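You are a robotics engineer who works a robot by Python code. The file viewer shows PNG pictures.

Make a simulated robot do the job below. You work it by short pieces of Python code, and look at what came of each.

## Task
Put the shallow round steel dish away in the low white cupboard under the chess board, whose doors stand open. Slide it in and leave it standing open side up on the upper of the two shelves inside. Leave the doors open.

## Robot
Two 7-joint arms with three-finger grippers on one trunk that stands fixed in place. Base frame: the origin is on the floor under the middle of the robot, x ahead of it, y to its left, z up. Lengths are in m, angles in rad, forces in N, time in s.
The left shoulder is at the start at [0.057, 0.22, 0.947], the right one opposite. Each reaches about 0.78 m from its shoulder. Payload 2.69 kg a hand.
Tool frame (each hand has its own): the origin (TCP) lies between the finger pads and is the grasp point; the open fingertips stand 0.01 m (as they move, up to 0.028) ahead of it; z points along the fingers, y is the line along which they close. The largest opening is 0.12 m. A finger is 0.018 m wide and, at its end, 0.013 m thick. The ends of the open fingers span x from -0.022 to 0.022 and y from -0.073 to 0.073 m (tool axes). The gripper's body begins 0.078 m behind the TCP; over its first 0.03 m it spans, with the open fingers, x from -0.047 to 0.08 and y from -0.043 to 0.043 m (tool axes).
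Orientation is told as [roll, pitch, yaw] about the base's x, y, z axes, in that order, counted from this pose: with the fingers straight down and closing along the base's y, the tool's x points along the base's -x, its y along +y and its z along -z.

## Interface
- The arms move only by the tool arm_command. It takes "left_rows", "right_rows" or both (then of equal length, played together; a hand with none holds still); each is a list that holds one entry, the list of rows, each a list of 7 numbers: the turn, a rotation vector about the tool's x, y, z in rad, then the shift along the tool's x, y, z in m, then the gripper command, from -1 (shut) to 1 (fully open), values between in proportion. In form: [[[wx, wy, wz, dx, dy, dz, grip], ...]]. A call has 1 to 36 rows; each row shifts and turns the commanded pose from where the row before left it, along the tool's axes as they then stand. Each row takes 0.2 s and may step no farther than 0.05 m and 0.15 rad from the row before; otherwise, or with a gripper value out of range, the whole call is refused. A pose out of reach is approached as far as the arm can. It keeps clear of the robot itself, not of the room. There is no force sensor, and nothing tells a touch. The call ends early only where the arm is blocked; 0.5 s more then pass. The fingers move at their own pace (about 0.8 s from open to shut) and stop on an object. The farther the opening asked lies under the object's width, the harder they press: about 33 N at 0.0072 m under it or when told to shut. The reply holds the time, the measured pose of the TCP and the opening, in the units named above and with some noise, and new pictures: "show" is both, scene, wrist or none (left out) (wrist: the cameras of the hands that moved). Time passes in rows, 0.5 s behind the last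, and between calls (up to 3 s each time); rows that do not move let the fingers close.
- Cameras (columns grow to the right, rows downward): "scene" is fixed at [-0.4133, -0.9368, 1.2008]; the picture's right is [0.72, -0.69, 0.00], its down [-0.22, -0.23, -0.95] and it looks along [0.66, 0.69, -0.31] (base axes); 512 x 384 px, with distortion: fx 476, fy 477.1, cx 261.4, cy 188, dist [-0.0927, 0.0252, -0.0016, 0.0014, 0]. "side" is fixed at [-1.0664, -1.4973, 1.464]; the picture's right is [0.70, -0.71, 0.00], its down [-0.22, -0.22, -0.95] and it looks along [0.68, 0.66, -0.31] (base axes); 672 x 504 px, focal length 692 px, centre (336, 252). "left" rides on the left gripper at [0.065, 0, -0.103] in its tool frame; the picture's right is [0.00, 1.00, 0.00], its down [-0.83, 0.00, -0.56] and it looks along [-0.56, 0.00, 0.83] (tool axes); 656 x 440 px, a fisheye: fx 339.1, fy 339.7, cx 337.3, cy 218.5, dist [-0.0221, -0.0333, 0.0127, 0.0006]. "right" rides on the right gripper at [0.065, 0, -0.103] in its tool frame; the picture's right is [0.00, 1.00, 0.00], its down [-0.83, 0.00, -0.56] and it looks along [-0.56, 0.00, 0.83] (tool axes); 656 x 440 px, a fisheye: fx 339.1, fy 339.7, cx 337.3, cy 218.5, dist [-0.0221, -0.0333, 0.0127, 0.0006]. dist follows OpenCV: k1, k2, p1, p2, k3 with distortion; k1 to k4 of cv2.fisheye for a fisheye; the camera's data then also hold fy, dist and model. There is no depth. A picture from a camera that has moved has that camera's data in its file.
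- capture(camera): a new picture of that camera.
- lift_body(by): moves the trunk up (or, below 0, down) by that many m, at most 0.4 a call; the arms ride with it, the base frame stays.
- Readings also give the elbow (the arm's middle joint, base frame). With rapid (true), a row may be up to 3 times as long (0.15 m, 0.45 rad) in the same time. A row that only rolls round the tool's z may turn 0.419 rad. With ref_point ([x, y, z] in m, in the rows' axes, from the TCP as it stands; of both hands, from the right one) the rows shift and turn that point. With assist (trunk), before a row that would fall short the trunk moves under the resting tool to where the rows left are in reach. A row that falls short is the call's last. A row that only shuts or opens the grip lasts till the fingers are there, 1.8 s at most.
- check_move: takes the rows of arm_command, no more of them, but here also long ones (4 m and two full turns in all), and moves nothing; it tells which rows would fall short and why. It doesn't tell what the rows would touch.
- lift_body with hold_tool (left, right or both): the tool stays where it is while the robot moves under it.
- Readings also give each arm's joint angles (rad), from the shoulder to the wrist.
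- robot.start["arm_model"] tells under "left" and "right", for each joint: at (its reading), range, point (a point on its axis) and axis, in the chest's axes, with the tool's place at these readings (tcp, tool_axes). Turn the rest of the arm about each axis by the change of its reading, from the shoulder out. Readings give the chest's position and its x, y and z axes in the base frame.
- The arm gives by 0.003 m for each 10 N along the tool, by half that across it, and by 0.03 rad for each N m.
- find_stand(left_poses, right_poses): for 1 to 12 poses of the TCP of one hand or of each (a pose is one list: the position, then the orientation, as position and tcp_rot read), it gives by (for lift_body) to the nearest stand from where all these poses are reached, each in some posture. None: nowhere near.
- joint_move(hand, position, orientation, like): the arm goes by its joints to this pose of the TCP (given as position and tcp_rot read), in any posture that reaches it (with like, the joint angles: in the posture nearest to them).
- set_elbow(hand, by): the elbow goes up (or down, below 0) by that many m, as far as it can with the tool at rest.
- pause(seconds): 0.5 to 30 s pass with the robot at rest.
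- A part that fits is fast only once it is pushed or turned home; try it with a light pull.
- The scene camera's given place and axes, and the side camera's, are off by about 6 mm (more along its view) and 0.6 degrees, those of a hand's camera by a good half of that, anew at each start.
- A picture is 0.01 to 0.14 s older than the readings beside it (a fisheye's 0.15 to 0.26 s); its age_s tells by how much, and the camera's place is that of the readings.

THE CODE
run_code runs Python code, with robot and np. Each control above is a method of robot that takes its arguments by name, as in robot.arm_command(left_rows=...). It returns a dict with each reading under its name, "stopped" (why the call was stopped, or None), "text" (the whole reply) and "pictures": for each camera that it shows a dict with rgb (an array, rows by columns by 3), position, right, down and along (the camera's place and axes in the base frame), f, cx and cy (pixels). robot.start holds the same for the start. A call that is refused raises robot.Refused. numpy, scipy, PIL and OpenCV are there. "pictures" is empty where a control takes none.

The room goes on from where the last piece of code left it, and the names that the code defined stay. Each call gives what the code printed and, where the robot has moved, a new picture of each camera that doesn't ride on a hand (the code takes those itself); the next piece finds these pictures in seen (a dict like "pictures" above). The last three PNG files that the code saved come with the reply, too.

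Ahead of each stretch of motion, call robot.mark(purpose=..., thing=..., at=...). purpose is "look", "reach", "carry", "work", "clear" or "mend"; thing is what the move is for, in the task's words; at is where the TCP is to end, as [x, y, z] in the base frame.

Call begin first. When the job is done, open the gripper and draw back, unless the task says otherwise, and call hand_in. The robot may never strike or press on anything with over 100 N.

Request:
begin()

```text
The code runs in /workdir/runs/start0.
time_s: 0.0
left_position: [0.3849, 0.1313, 1.0528]
left_tcp_rot: [0.0, 0.0, 0.0]
left_opening: 0.12
left_joint angles: [2.96, 0.456, 1.412, 1.365, -0.824, -1.951, 0.993]
left_elbow: [0.2349, 0.3247, 1.1521]
right_position: [0.3848, -0.1326, 1.0695]
right_tcp_rot: [0.002, -0.002, 0.001]
right_opening: 0.1201
right_joint angles: [2.96, 0.433, 1.449, 1.295, -0.836, -2.011, 0.983]
right_elbow: [0.2356, -0.3184, 1.1582]
trunk travel left (down, up): [-0.319, 0.119]
chest position: [0.0396, -0.0003, 0.9556]
chest axes: [[0.8744, -0.0002, -0.4852], [0.0002, 1.0, 0.0], [0.4852, -0.0001, 0.8744]]
at 0 s; pictures: scene, side
```

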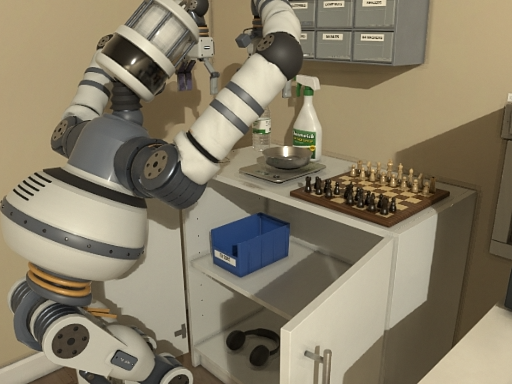

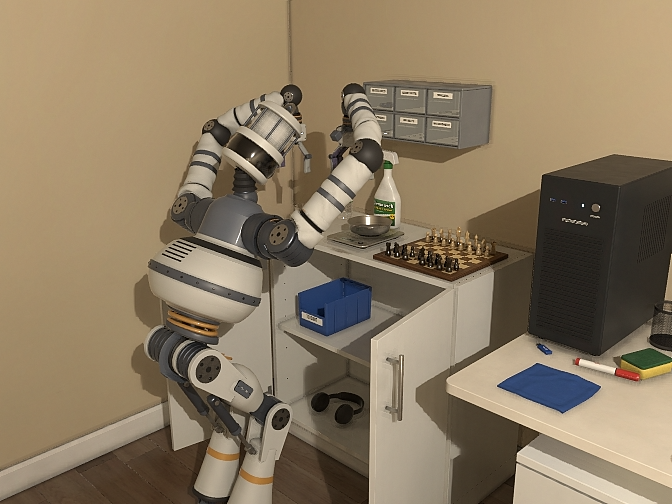

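```python
from PIL import Image
import cv2, json
print(robot.start.keys())
print(robot.start['arm_model'])
P={}
for c in ['scene','side','left','right']:
    r=robot.capture(camera=c)
    P[c]=r['pictures'][c]
    print(c,{k:v for k,v in P[c].items() if k!='rgb'})
def save(p,name,s=1,box=None):
    im=Image.fromarray(p['rgb'] if isinstance(p,dict) else p)
    if box: im=im.crop(box)
    im=im.resize((int(im.width*s),int(im.height*s)),Image.LANCZOS)
    im.save(name)
save(P['left'],'l.png',1.6);save(P['right'],'r.png',1.6);save(P['scene'],'s.png',3.5,(170,60,490,384))
```

```text
dict_keys(['stopped', 'text', 'time_s', 'left_position', 'left_tcp_rot', 'left_opening', 'left_joint angles', 'left_elbow', 'right_position', 'right_tcp_rot', 'right_opening', 'right_joint angles', 'right_elbow', 'trunk travel left (down, up)', 'chest position', 'chest axes', 'pictures', 'arm_model'])
{'left': {'at': [2.96008, 0.45571, 1.41162, 1.36502, -0.82397, -1.95145, 0.99344], 'range': [[-1.15192, 2.96706], [-0.40143, 2.56563], [-2.56563, 2.56563], [0.03491, 2.51327], [-2.86234, 2.86234], [-2.00713, 2.00713], [-3.00197, 3.00197]], 'point': [[0.02, 0.1542, 0.0], [0.02, 0.2202, 0.0], [0.0342, 0.2587, 0.0772], [0.0739, 0.3233, 0.2685], [0.0996, 0.2737, 0.3397], [0.1476, 0.1315, 0.4441], [0.1743, 0.1315, 0.396]], 'axis': [[0.0, -1.0, 0.0], [-0.9836, 0.0, 0.1806], [-0.1622, -0.4402, -0.8832], [0.9585, 0.1424, -0.247], [-0.2626, 0.778, -0.5708], [-0.7325, -0.5458, -0.4069], [-0.4855, -0.0001, 0.8742]], 'slides': [False, False, False, False, False, False, False], 'tcp': [0.2546, 0.1315, 0.2514], 'tool_axes': [[-0.8742, 0.0, -0.4855], [-0.0001, 1.0, 0.0001], [0.4855, 0.0001, -0.8742]]}, 'right': {'at': [2.96008, 0.43354, 1.44932, 1.29451, -0.83601, -2.00992, 0.98175], 'range': [[-1.15192, 2.96706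], [-0.40143, 2.56563], [-2.56563, 2.56563], [0.03491, 2.51327], [-2.86234, 2.86234], [-2.00713, 2.00713], [-3.00197, 3.00197]], 'point': [[0.02, -0.1542, 0.0], [0.02, -0.2202, 0.0], [0.0343, -0.2569, 0.078], [0.0732, -0.3171, 0.2709], [0.0961, -0.2708, 0.3453], [0.1385, -0.1333, 0.4581], [0.1653, -0.1333, 0.41]], 'axis': [[0.0, -1.0, 0.0], [0.9836, 0.0, -0.1806], [0.1639, -0.4201, 0.8926], [-0.9671, 0.1099, 0.2293], [0.2317, 0.7521, 0.617], [0.726, -0.5558, 0.4049], [0.4875, 0.0007, -0.8732]], 'slides': [False, False, False, False, False, False, False], 'tcp': [0.2459, -0.1331, 0.2656], 'tool_axes': [[-0.8732, 0.0004, -0.4875], [0.0, 1.0, 0.0008], [0.4875, 0.0007, -0.8732]]}}
scene {'position': array([-0.4133, -0.9368,  1.2008]), 'right': array([ 0.7237, -0.6901,  0.    ]), 'down': array([-0.2172, -0.2277, -0.9492]), 'along': array([ 0.655 ,  0.687 , -0.3147]), 'f': 476.0, 'cx': 261.4, 'cy': 188.0, 'fy': 477.1, 'dist': array([-0.0927,  0.0252, -0.0016,  0.0014,  0.    ]), 'model': 'radial', 'age_s': 0.038}
side {'position': array([-1.0664, -1.4973,  1.464 ]), 'right': array([ 0.6993, -0.7149,  0.    ]), 'down': array([-0.2219, -0.2171, -0.9506]), 'along': array([ 0.6795,  0.6647, -0.3104]), 'f': 692.4, 'cx': 336.0, 'cy': 252.0, 'age_s': 0.034}
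left {'position': array([0.319 , 0.1323, 1.155 ]), 'right': array([ 5.8e-03,  1.0e+00, -8.0e-04]), 'down': array([ 0.831 , -0.0044,  0.5561]), 'along': array([ 0.5561, -0.0039, -0.831 ]), 'f': 339.1, 'cx': 337.3, 'cy': 218.5, 'fy': 339.7, 'dist': array([-0.0221, -0.0333,  0.0127,  0.0006]), 'model': 'fisheye', 'age_s': 0.163}
right {'position': array([ 0.3196, -0.1335,  1.1729]), 'right': array([-4.5e-03,  1.0e+00,  1.0e-04]), 'down': array([0.8298, 0.0036, 0.558 ]), 'along': array([ 0.5579,  0.0026, -0.8298]), 'f': 339.1, 'cx': 337.3, 'cy': 218.5, 'fy': 339.7, 'dist': array([-0.0221, -0.0333,  0.0127,  0.0006]), 'model': 'fisheye', 'age_s': 0.191}
at 0 s; pictures: l.png, r.png, s.png
```

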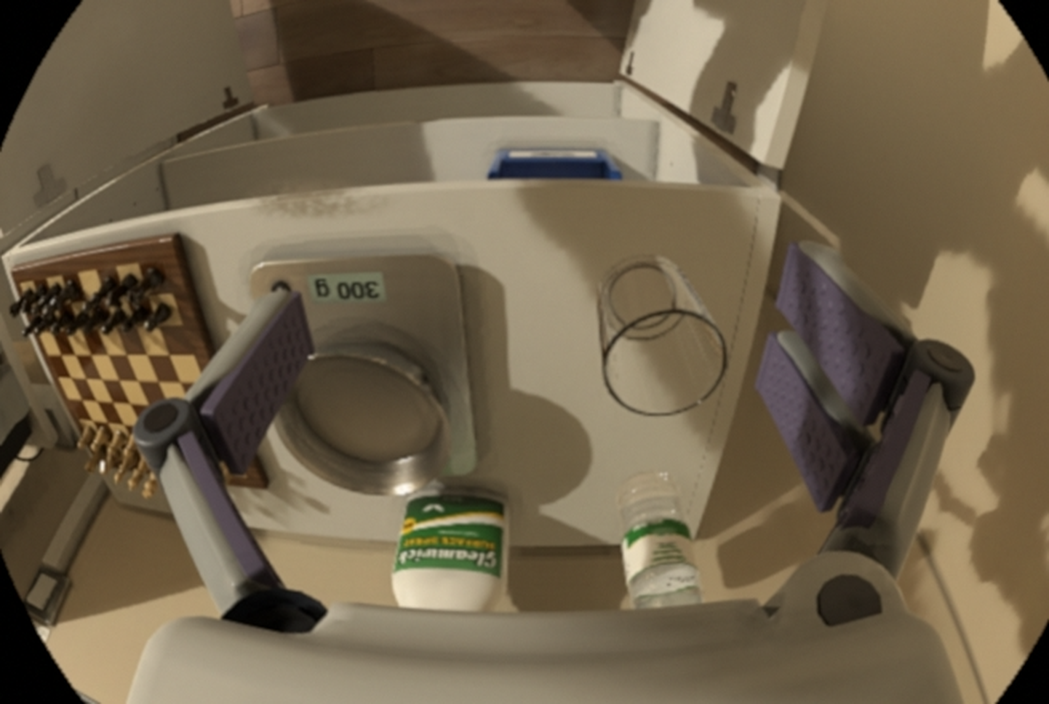

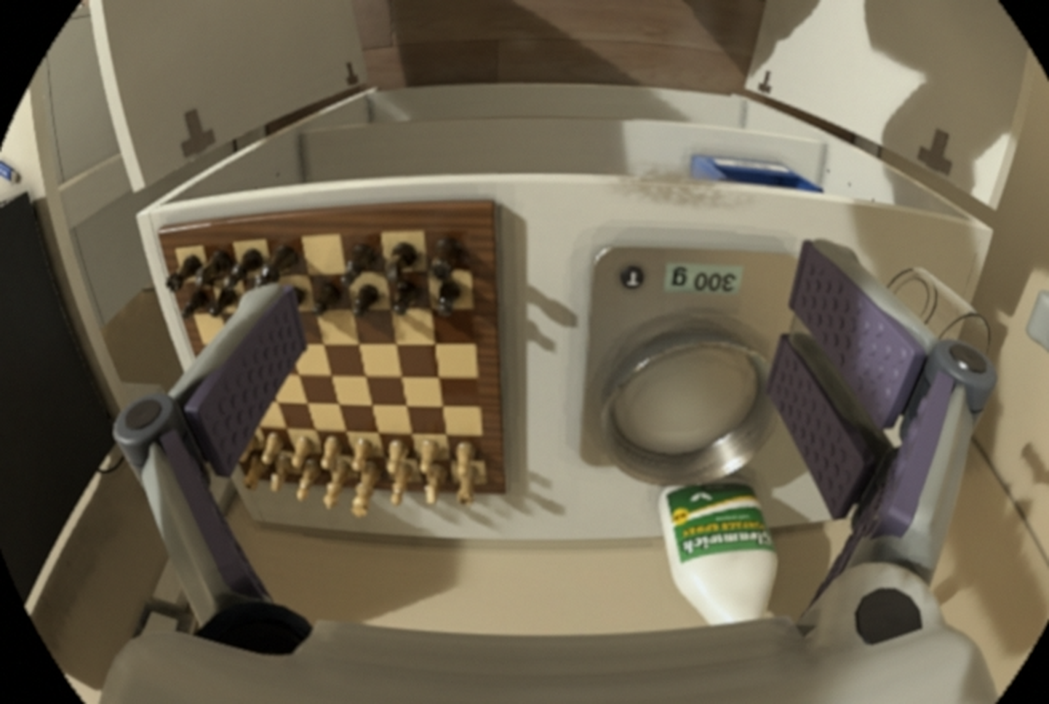

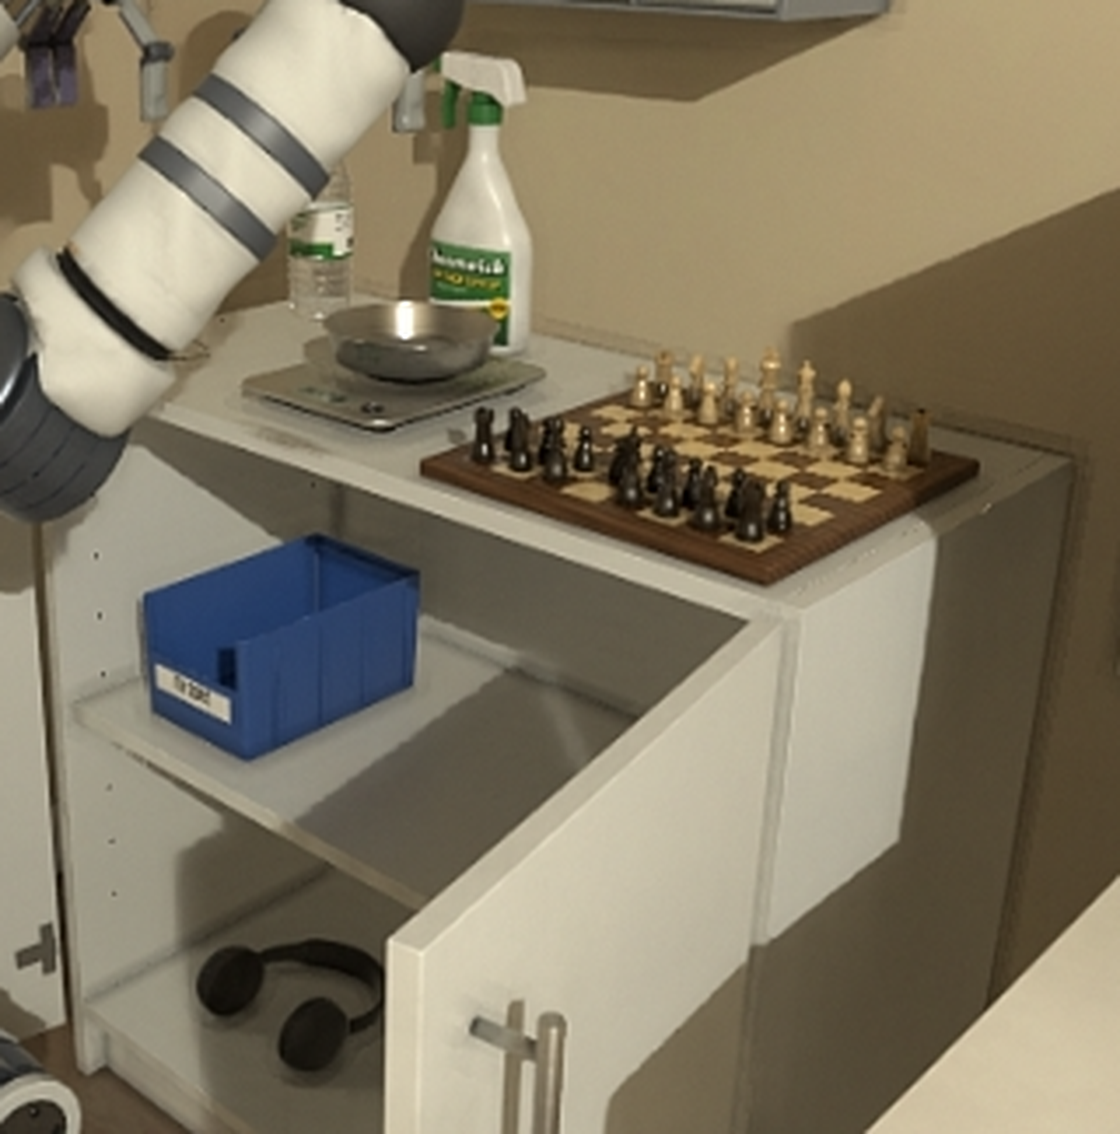

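```python
def ray(p,u,v):
    fx=p['f'];fy=p.get('fy',fx)
    K=np.array([[fx,0,p['cx']],[0,fy,p['cy']],[0,0,1.]])
    pt=np.array([[[u,v]]],float)
    m=p.get('model')
    if m=='fisheye': q=cv2.fisheye.undistortPoints(pt,K,np.array(p['dist'],float))[0,0]
    elif m=='radial': q=cv2.undistortPoints(pt,K,np.array(p['dist'],float))[0,0]
    else: q=np.array([(u-p['cx'])/fx,(v-p['cy'])/fy])
    d=q[0]*np.array(p['right'])+q[1]*np.array(p['down'])+np.array(p['along'])
    return np.array(p['position'],float),d/np.linalg.norm(d)
def proj(p,X):
    X=np.atleast_2d(np.array(X,float))
    R=np.array([p['right'],p['down'],p['along']],float)
    Y=(X-p['position'])@R.T
    fx=p['f'];fy=p.get('fy',fx);m=p.get('model')
    if m=='fisheye':
        r=np.hypot(Y[:,0],Y[:,1]);th=np.arctan2(r,Y[:,2]);k=p['dist']
        td=th*(1+k[0]*th**2+k[1]*th**4+k[2]*th**6+k[3]*th**8)
        q=Y[:,:2]*(td/np.maximum(r,1e-9))[:,None]
    else:
        q=Y[:,:2]/Y[:,2:]
        if m=='radial':
            k1,k2,p1,p2,k3=p['dist'];x,y=q.T;r2=x*x+y*y;s=1+k1*r2+k2*r2**2+k3*r2**3
            q=np.c_[x*s+2*p1*x*y+p2*(r2+2*x*x),y*s+p1*(r2+2*y*y)+2*p2*x*y]
    return q*[fx,fy]+[p['cx'],p['cy']]
def tri(obs):
    A=np.zeros((3,3));b=np.zeros(3);rs=[]
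    for p,u,v in obs:
        o,d=ray(p,u,v);M=np.eye(3)-np.outer(d,d);A+=M;b+=M@o;rs.append((o,M))
    X=np.linalg.solve(A,b)
    return X.round(4),[round(float(np.linalg.norm(M@(X-o))),4) for o,M in rs]
def onplane(p,u,v,val,ax=2):
    o,d=ray(p,u,v);return (o+d*(val-o[ax])/d[ax]).round(4)
from PIL import ImageDraw
def zoom(p,name,box,s,pts=None,step=10):
    im=Image.fromarray(p['rgb']).crop(box)
    im=im.resize((int(im.width*s),int(im.height*s)),Image.BICUBIC)
    d=ImageDraw.Draw(im)
    for u in range((box[0]//step+1)*step,box[2],step):
        x=(u+.5-box[0])*s;d.line([x,0,x,6],fill='red')
        if u%(2*step)==0:d.text((x-8,8),str(u),fill='red')
    for v in range((box[1]//step+1)*step,box[3],step):
        y=(v+.5-box[1])*s;d.line([0,y,6,y],fill='red')
        if v%(2*step)==0:d.text((8,y-5),str(v),fill='red')
    if pts is not None:
        for u,v in pts:
            x=(u+.5-box[0])*s;y=(v+.5-box[1])*s
            d.ellipse([x-1.5,y-1.5,x+1.5,y+1.5],fill='magenta')
    im.save(name)
zoom(P['left'],'l.png',(140,130,340,340),5)
zoom(P['right'],'r.png',(340,130,540,340),5)
zoom(P['scene'],'s.png',(225,120,345,200),9)
```

```text
at 0 s; pictures: l.png, r.png, s.png
```

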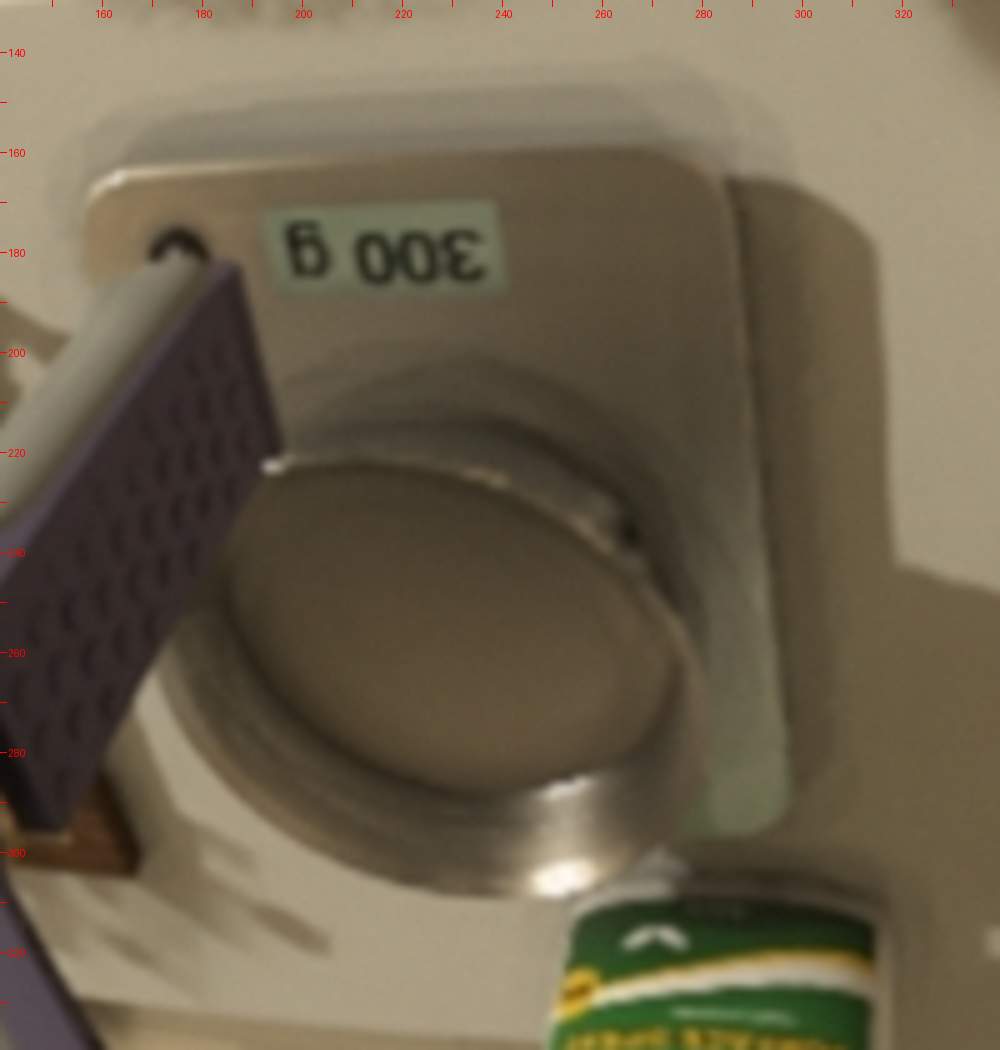

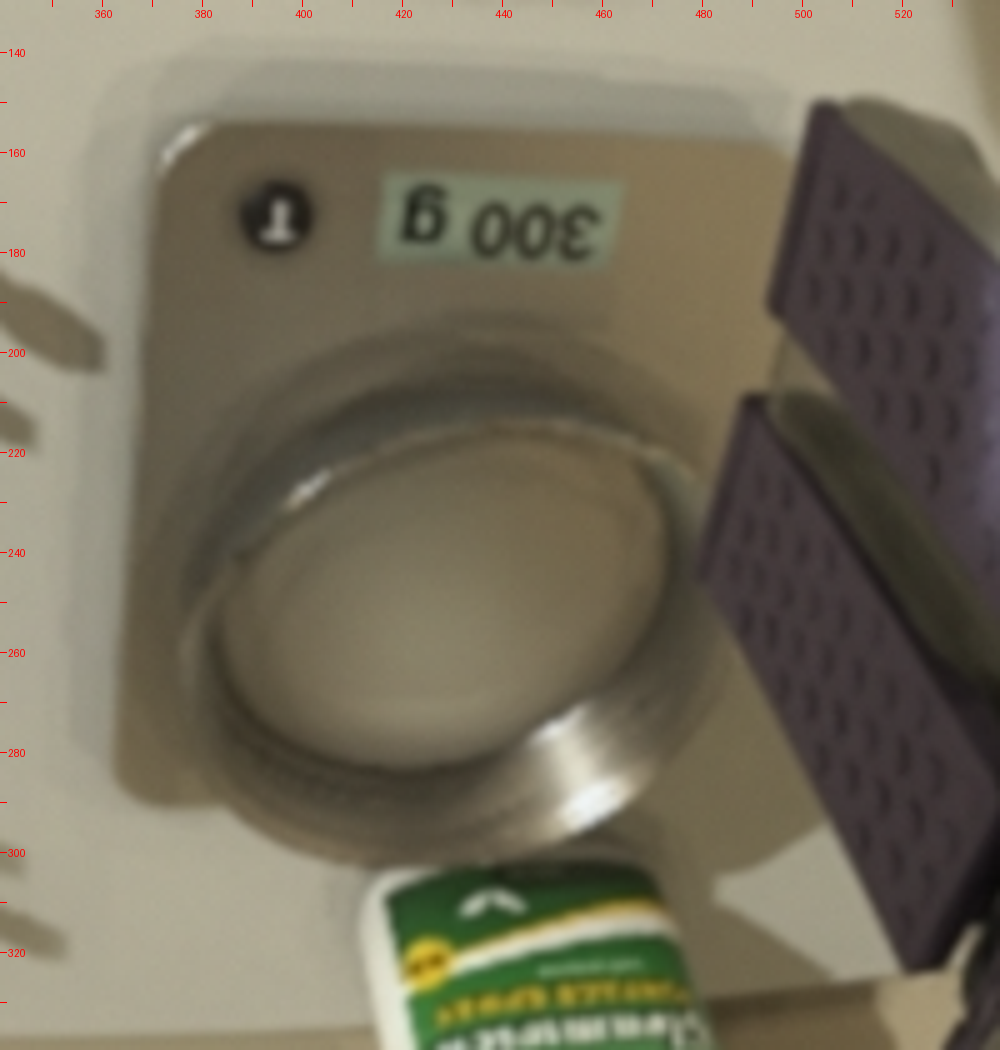

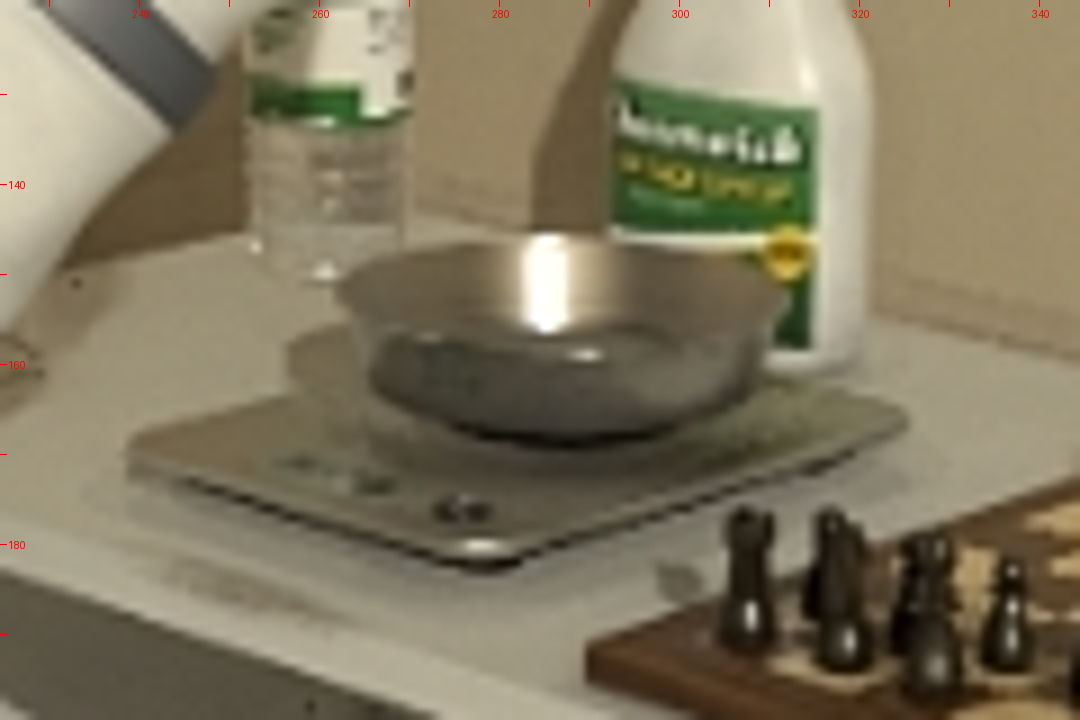

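```python
L,R,S,D=P['left'],P['right'],P['scene'],P['side']
print('disp corners')
for a,b in [((239,169.5),(464,166)),((241.5,187.5),(460,184)),((192,172),(416.5,164)),((196,190),(415,181.5))]:
    print(tri([(L,*a),(R,*b)]))
print('button',tri([(L,175,181),(R,394.5,173),(S,275.8,176)]))
zoom(D,'l.png',(260,170,540,400),4)
zoom(S,'s.png',(170,150,490,384),3.5)
zoom(R,'r.png',(0,0,656,260),2,step=20)
```

```text
disp corners
(array([0.4792, 0.0199, 0.8182]), [0.0017, 0.0017])
(array([0.5035, 0.0192, 0.8177]), [0.0024, 0.0024])
(array([ 0.4797, -0.0403,  0.8177]), [0.0015, 0.0015])
(array([ 0.5029, -0.0396,  0.8188]), [0.0009, 0.0009])
button (array([ 0.4854, -0.0625,  0.8226]), [0.0012, 0.0068, 0.0079])
at 0 s; pictures: l.png, s.png, r.png
```

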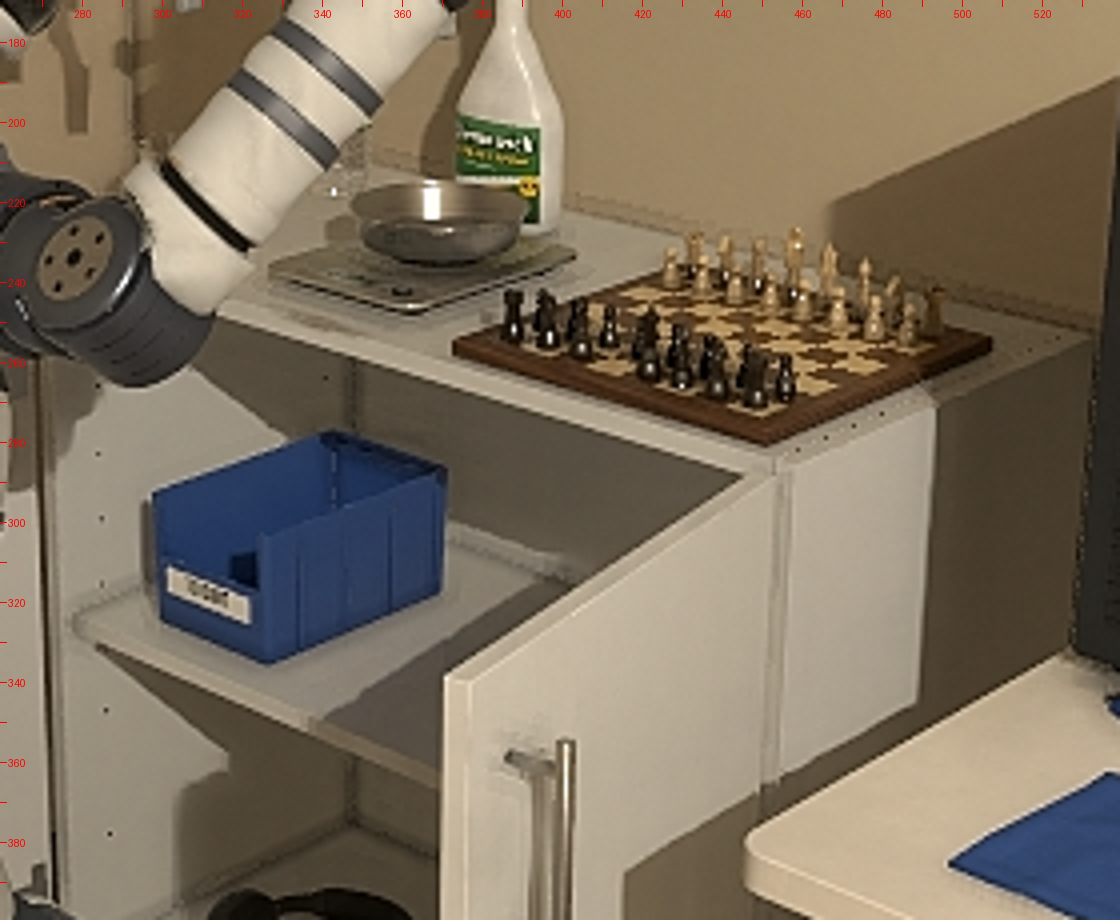

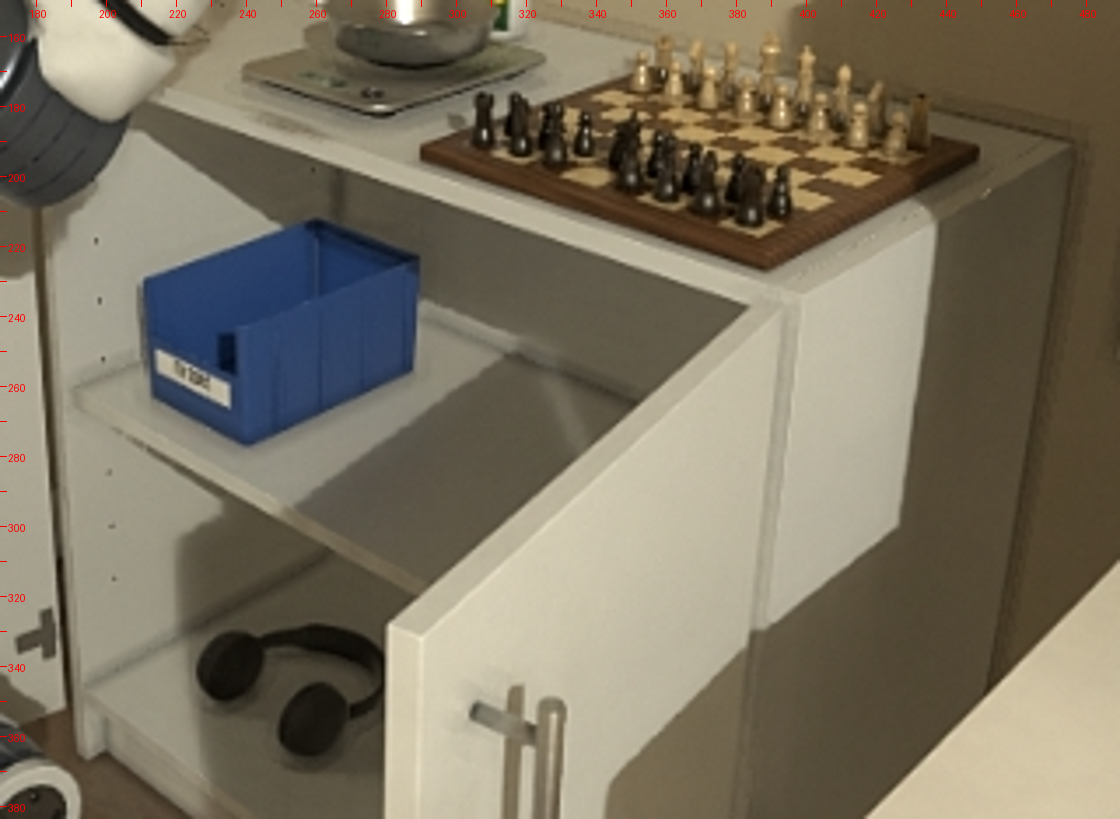

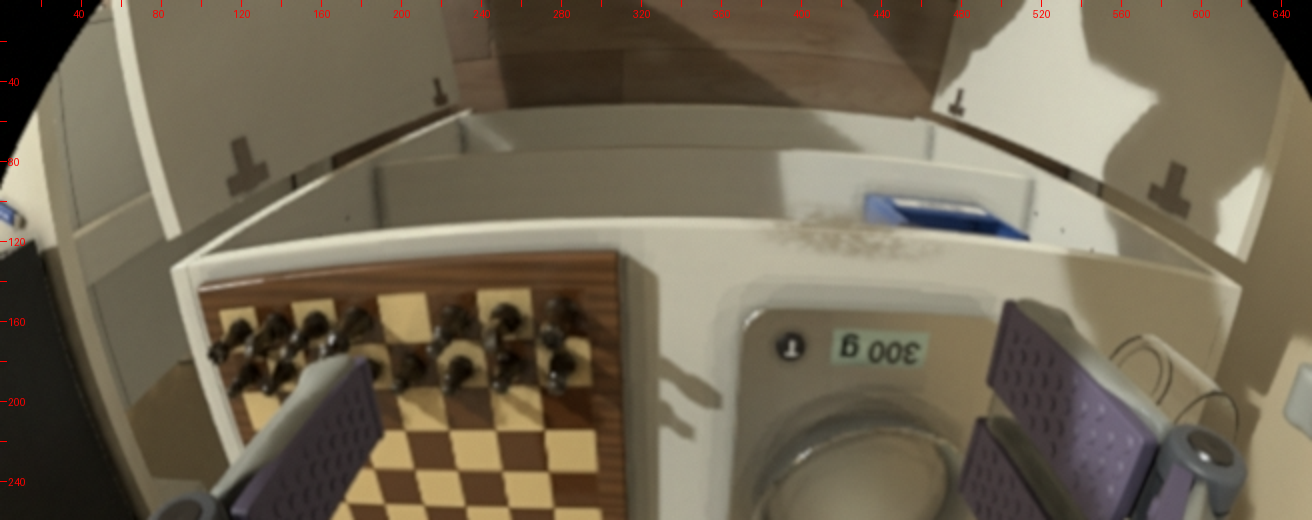

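```python
zoom(L,'l.png',(0,30,260,320),4)
zoom(L,'l2.png',(260,30,520,280),4)
zoom(R,'r.png',(70,30,340,340),4)
```

```text
at 0 s; pictures: l.png, l2.png, r.png
```

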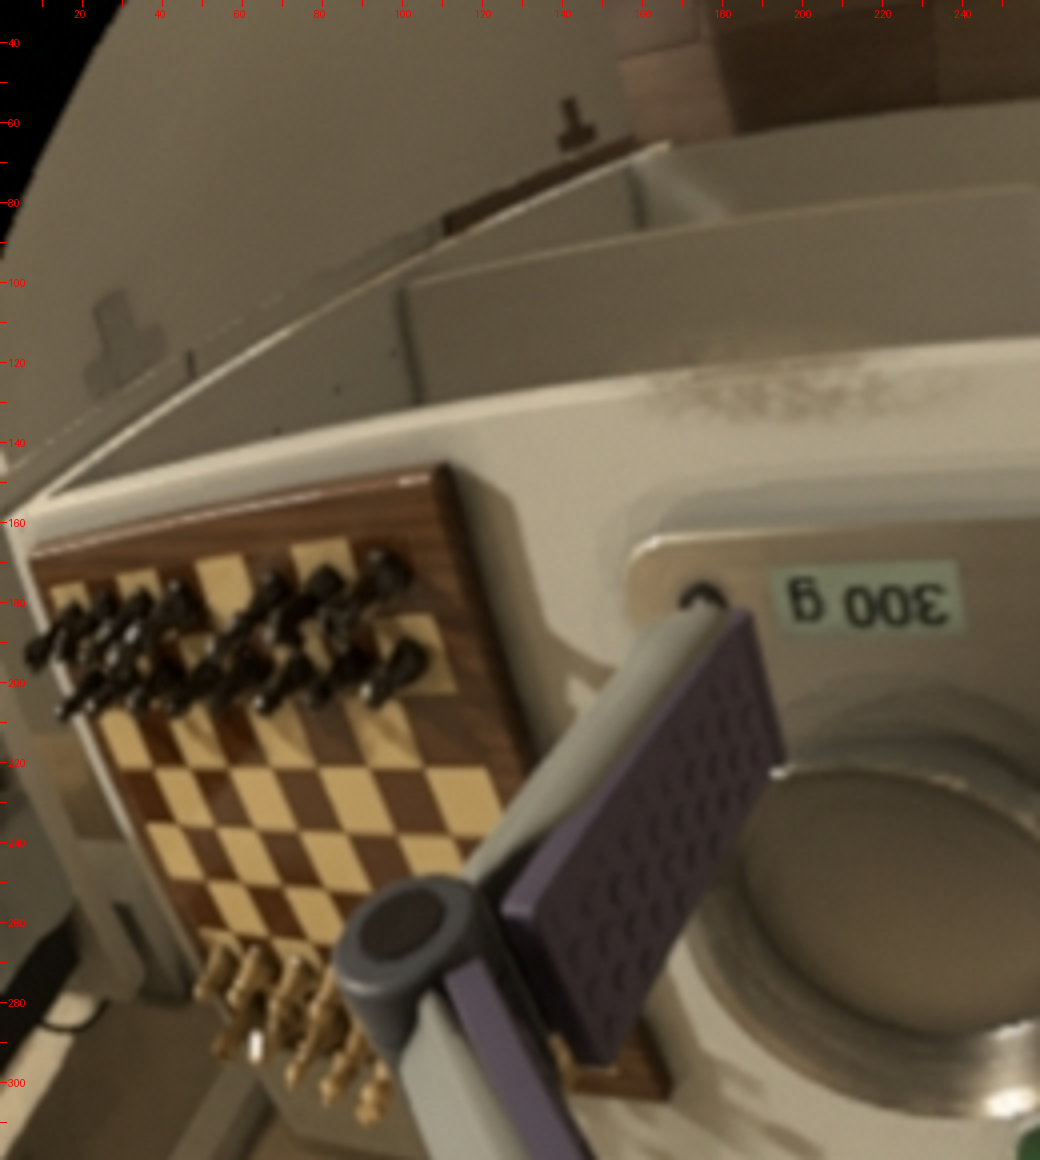

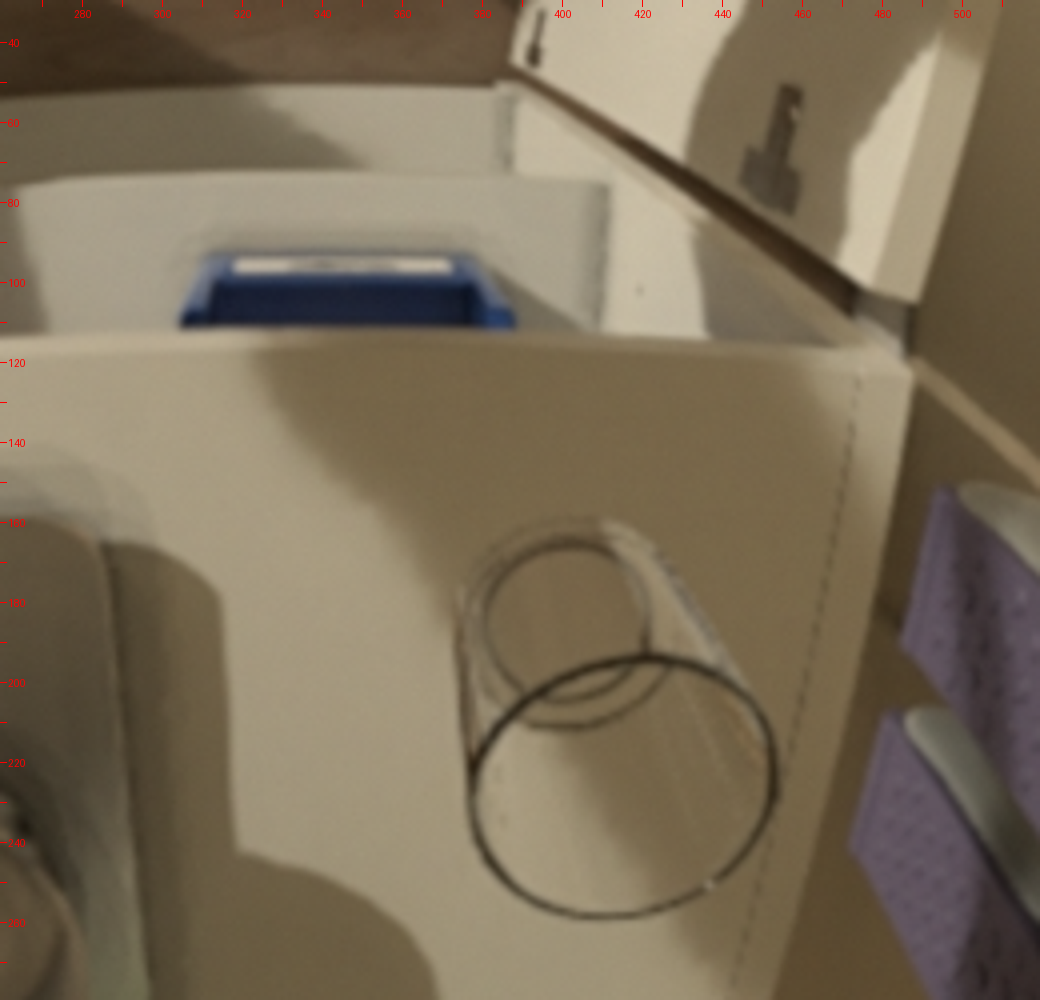

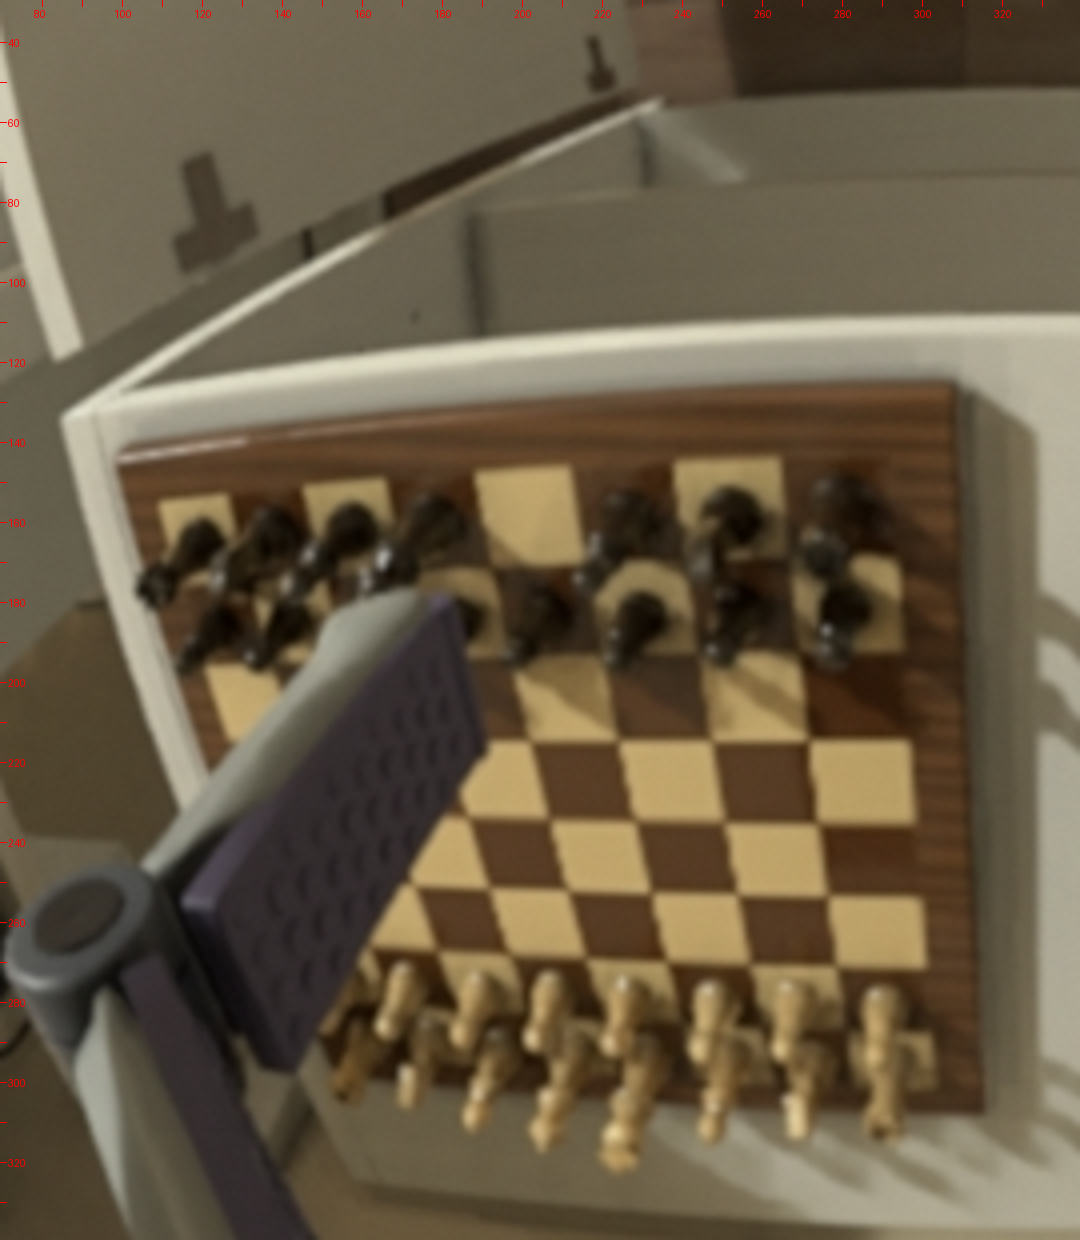

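```python
zoom(R,'r.png',(400,30,640,240),4.5)
zoom(S,'s.png',(275,140,490,260),6)
zoom(D,'d.png',(130,280,500,504),3.2)
```

```text
at 0 s; pictures: r.png, s.png, d.png
```

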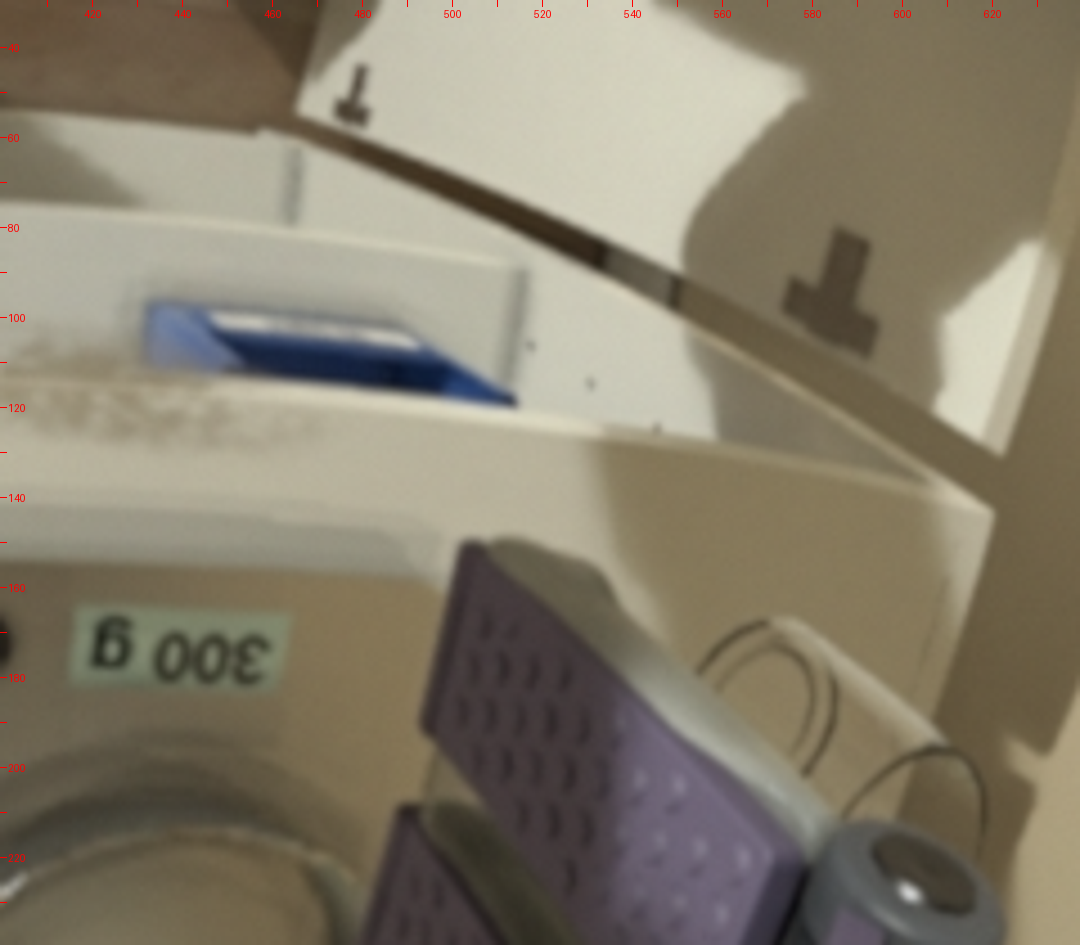

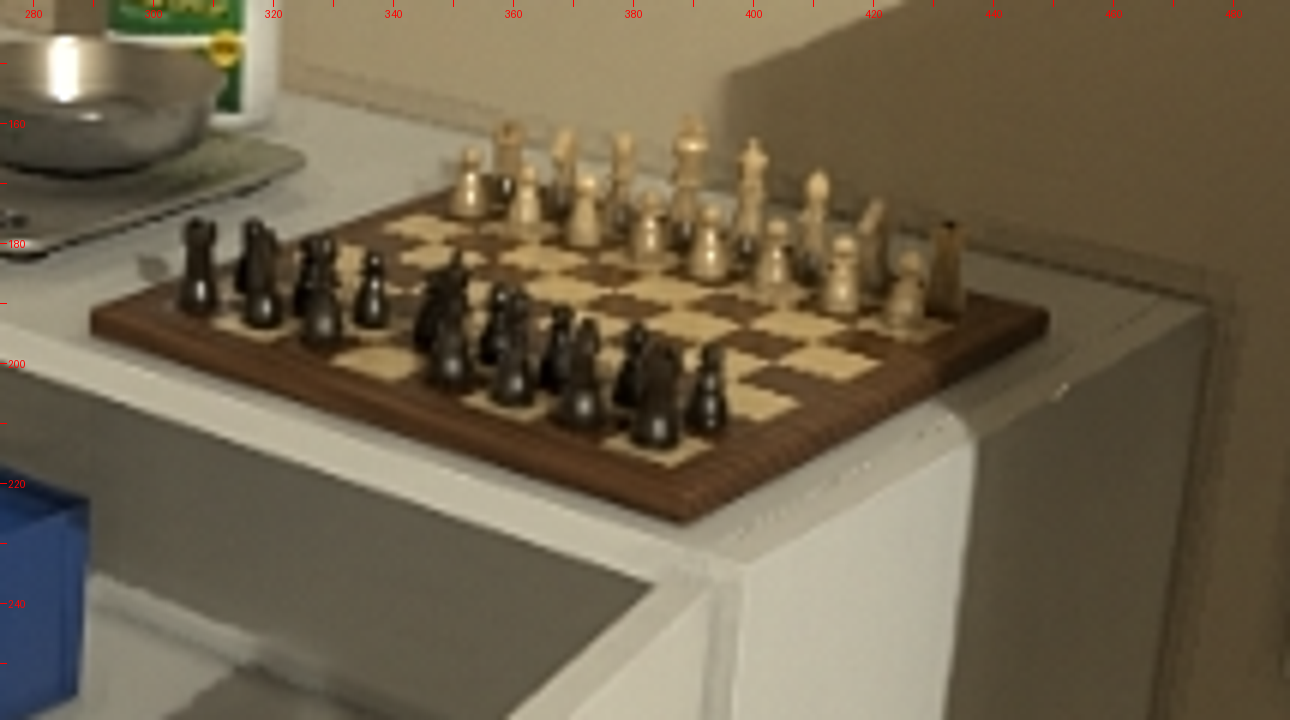

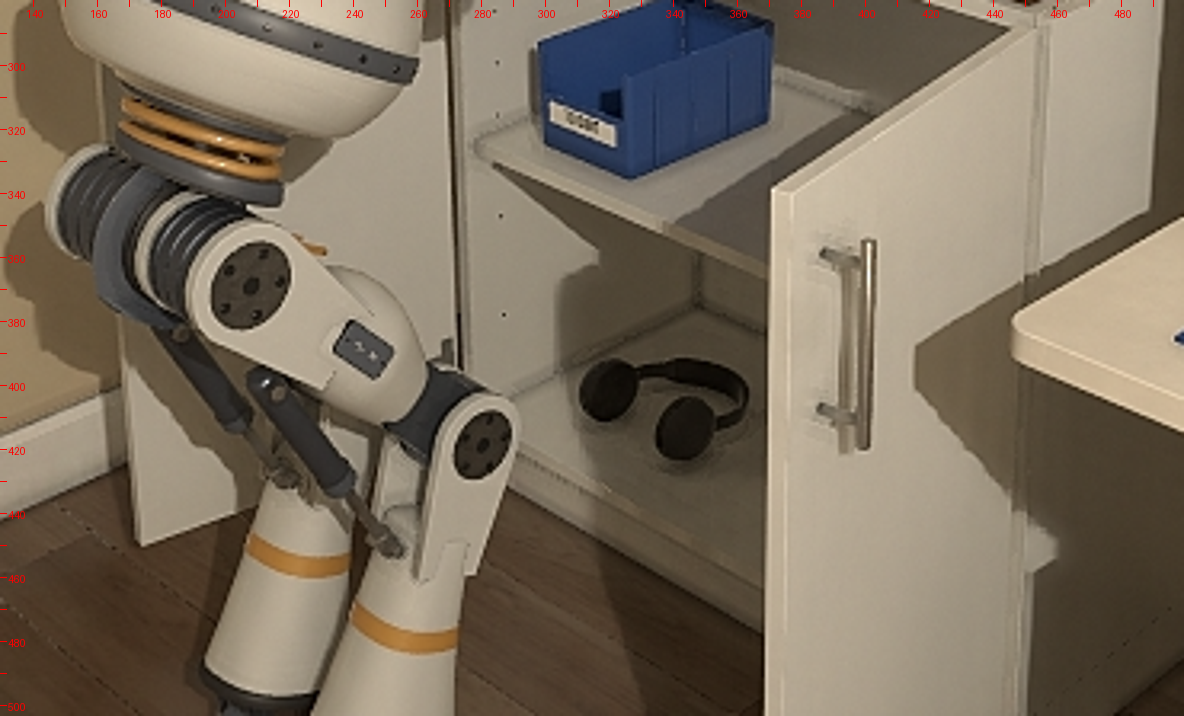

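```python
from scipy.optimize import least_squares
from scipy.spatial.transform import Rotation as Rot
cams={'L':L,'R':R,'S':S,'D':D}
pts={
'd1':{'L':(239,169.5),'R':(464,166)},'d2':{'L':(241.5,187.5),'R':(460,184)},'d3':{'L':(192,172),'R':(416.5,164)},'d4':{'L':(196,190),'R':(415,181.5)},
'btn':{'L':(175,181.5),'R':(394.5,173),'S':(275.8,176),'D':(360,242)},
'cbFLb':{'S':(289.5,195.5),'D':(373,258.5),'R':(308,124.5),'L':(111,145)},
'cbFRb':{'S':(388.5,226.5),'D':(450.5,281),'R':(100,141),'L':(8,166)},
'cbBL':{'R':(315,307.5),'L':(167,304)},
'topFR':{'S':(398.5,234),'D':(457,285),'R':(85,133)},
'topFL':{'L':(487,122),'R':(620,143.5)},
'topBR':{'S':(475,190.5),'R':(158,325)},
'shFL':{'S':(192,261.5),'D':(278,325),'L':(411,75.5),'R':(516,89)},
'shFR':{'L':(100,101.5),'R':(188,82)},
'binFR':{'S':(240,276.5),'D':(326.5,335.5),'R':(433,96.5),'L':(311,92.5)},
'binFL':{'S':(213,263.5),'D':(299.5,324),'L':(377,92.5)},
'h1':{'S':(196.8,218),'D':(283.8,282.6),'R':(545.3,125)},
'h2':{'S':(197.7,235.3),'D':(284.7,299),'R':(530.6,114.6)},
'h3':{'S':(198.6,252),'D':(284.8,315.3),'R':(517.4,106),'L':(419.3,101.8)},
'hr':{'L':(97.7,117.7),'R':(173,108.3)},
'sq1':{'L':(106,221.5),'R':(271.7,214.7)},'sq2':{'L':(121.5,221.5),'R':(297,214.7)},'sq3':{'L':(92.7,221.5),'R':(248,214.7)},
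'sq4':{'L':(48.5,170),'R':(188,147)},'sq5':{'L':(86,164),'R':(264.5,143.5)},
'new':{'L':(255,328),'R':(425,322),'S':(311.8,147.5),'D':(391.3,216.3)},
'doorR_tipout':{'S':(289.5,331),'D':(376,340)},
'doorR_tipin':{'S':(280,328),'D':(370.5,338)},
'doorR_hinge':{'S':(393,237.5),'D':(452.5,288.5),'R':(83,119.5)},
'binBRbot':{'S':(287.3,255.3),'D':(369.5,317.5)},
'binBRtop':{'S':(289,222.7),'D':(371,286.5)},
}
names=list(pts)
X0=np.array([tri([(cams[c],*uv) for c,uv in pts[n].items()])[0] for n in names])
def adj(p,x):
    q=dict(p);Rr=Rot.from_rotvec(x[:3]).as_matrix()
    for k in ['right','down','along']: q[k]=Rr@np.array(p[k])
    q['position']=np.array(p['position'])+x[3:6];return q
ck=list(cams)
def res(x):
    cs={c:adj(cams[c],x[6*i:6*i+6]) for i,c in enumerate(ck)}
    X=x[24:].reshape(-1,3);r=[]
    for i,n in enumerate(names):
        for c,uv in pts[n].items(): r+=list((proj(cs[c],X[i])[0]-uv)/0.8)
    for i,c in enumerate(ck):
        s=1 if c in 'SD' else .6
        r+=list(x[6*i:6*i+3]/(0.007*s))+list(x[6*i+3:6*i+6]/(0.005*s))
    return np.array(r)
sol=least_squares(res,np.r_[np.zeros(24),X0.ravel()],loss='soft_l1')
C={c:adj(cams[c],sol.x[6*i:6*i+6]) for i,c in enumerate(ck)}
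camadj={c:sol.x[6*i:6*i+6] for i,c in enumerate(ck)}
print(sol.x[:24].reshape(4,6).round(4))
XX=dict(zip(names,sol.x[24:].reshape(-1,3)))
for n in names: print(n,XX[n].round(4),[ (c,np.round(proj(C[c],XX[n])[0]-uv,1).tolist()) for c,uv in pts[n].items()])
```

```text
[[ 0.0006 -0.0057 -0.0013 -0.0008  0.0002  0.0005]
 [ 0.002   0.0034  0.0005  0.0005  0.0001 -0.0024]
 [-0.0037 -0.0015 -0.0078  0.0002 -0.0019  0.0035]
 [ 0.0038 -0.0043  0.0055  0.0005  0.0008  0.001 ]]
d1 [0.479  0.0199 0.8184] [('L', [0.0, 0.1]), ('R', [0.0, -0.1])]
d2 [0.5032 0.0192 0.8179] [('L', [0.0, 0.5]), ('R', [-0.0, -0.5])]
d3 [ 0.4792 -0.0401  0.8184] [('L', [-0.0, -0.1]), ('R', [-0.0, 0.1])]
d4 [ 0.5022 -0.0394  0.8195] [('L', [-0.0, -0.7]), ('R', [0.0, 0.6])]
btn [ 0.4899 -0.0655  0.8209] [('L', [-0.1, 0.3]), ('R', [0.1, -0.2]), ('S', [0.1, -0.0]), ('D', [-0.0, 0.3])]
cbFLb [ 0.4385 -0.1655  0.8025] [('S', [0.2, -0.3]), ('D', [-0.5, -0.2]), ('R', [-0.3, 0.1]), ('L', [0.4, -0.2])]
cbFRb [ 0.4367 -0.4569  0.8061] [('S', [0.5, -0.2]), ('D', [0.2, -0.5]), ('R', [0.3, -0.1]), ('L', [0.0, -0.4])]
cbBL [ 0.7305 -0.1662  0.8099] [('R', [-0.0, -0.5]), ('L', [-0.0, 0.6])]
topFR [ 0.4223 -0.4882  0.8029] [('S', [-0.3, -0.1]), ('D', [0.0, 0.7]), ('R', [-0.2, 0.2])]
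topFL [0.424  0.3036 0.8042] [('L', [-0.0, 0.1]), ('R', [0.0, -0.2])]
topBR [ 0.8191 -0.4871  0.8057] [('S', [0.2, -0.2]), ('R', [0.1, -0.2])]
shFL [0.4377 0.2872 0.4443] [('S', [-1.3, 0.3]), ('D', [0.0, -0.8]), ('L', [0.2, -0.0]), ('R', [-1.2, 0.3])]
shFR [ 0.4328 -0.4643  0.4565] [('L', [-0.1, -0.2]), ('R', [0.0, 0.2])]
binFR [0.4769 0.0767 0.4559] [('S', [-0.4, 0.3]), ('D', [-0.3, -0.3]), ('R', [-0.4, -0.1]), ('L', [0.1, 0.4])]
binFL [0.477  0.2141 0.4533] [('S', [-0.2, -0.5]), ('D', [0.0, 0.6]), ('L', [-0.1, 0.1])]
h1 [0.475  0.2906 0.5952] [('S', [0.2, 0.2]), ('D', [0.4, 0.0]), ('R', [0.4, -0.2])]
h2 [0.4737 0.2884 0.5326] [('S', [0.1, 0.0]), ('D', [0.0, 0.0]), ('R', [0.1, -0.0])]
h3 [0.4867 0.3042 0.4585] [('S', [0.3, 0.2]), ('D', [0.2, 0.3]), ('R', [2.8, 5.0]), ('L', [-0.4, -2.7])]
hr [ 0.5034 -0.55    0.3857] [('L', [0.2, 4.1]), ('R', [-0.1, -1.5])]
sq1 [ 0.5525 -0.2148  0.8141] [('L', [-0.0, -0.0]), ('R', [0.0, 0.0])]
sq2 [ 0.5527 -0.1823  0.8138] [('L', [-0.0, -0.1]), ('R', [0.0, 0.1])]
sq3 [ 0.5531 -0.2465  0.8132] [('L', [0.0, 0.0]), ('R', [-0.0, -0.0])]
sq4 [ 0.456  -0.3109  0.8144] [('L', [-0.1, -0.4]), ('R', [0.0, 0.3])]
sq5 [ 0.456  -0.2143  0.8149] [('L', [-0.0, -0.1]), ('R', [0.0, 0.1])]
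new [0.7253 0.0049 0.8492] [('L', [-0.1, 0.3]), ('R', [0.1, -0.2]), ('S', [0.1, 0.2]), ('D', [-0.1, 0.0])]
doorR_tipout [ 0.0183 -0.5528  0.796 ] [('S', [-0.1, -0.0]), ('D', [0.2, 0.0])]
doorR_tipin [ 0.0083 -0.5438  0.8014] [('S', [0.1, 0.0]), ('D', [-0.1, -0.0])]
doorR_hinge [ 0.4022 -0.488   0.8005] [('S', [-0.1, 0.2]), ('D', [0.1, -0.2]), ('R', [-0.0, 0.1])]
binBRbot [0.7067 0.0821 0.451 ] [('S', [0.1, 0.0]), ('D', [-0.1, -0.0])]
binBRtop [0.7304 0.0988 0.5631] [('S', [0.2, 0.1]), ('D', [-0.2, -0.1])]
at 0 s; pictures: none, as the robot has not moved
```

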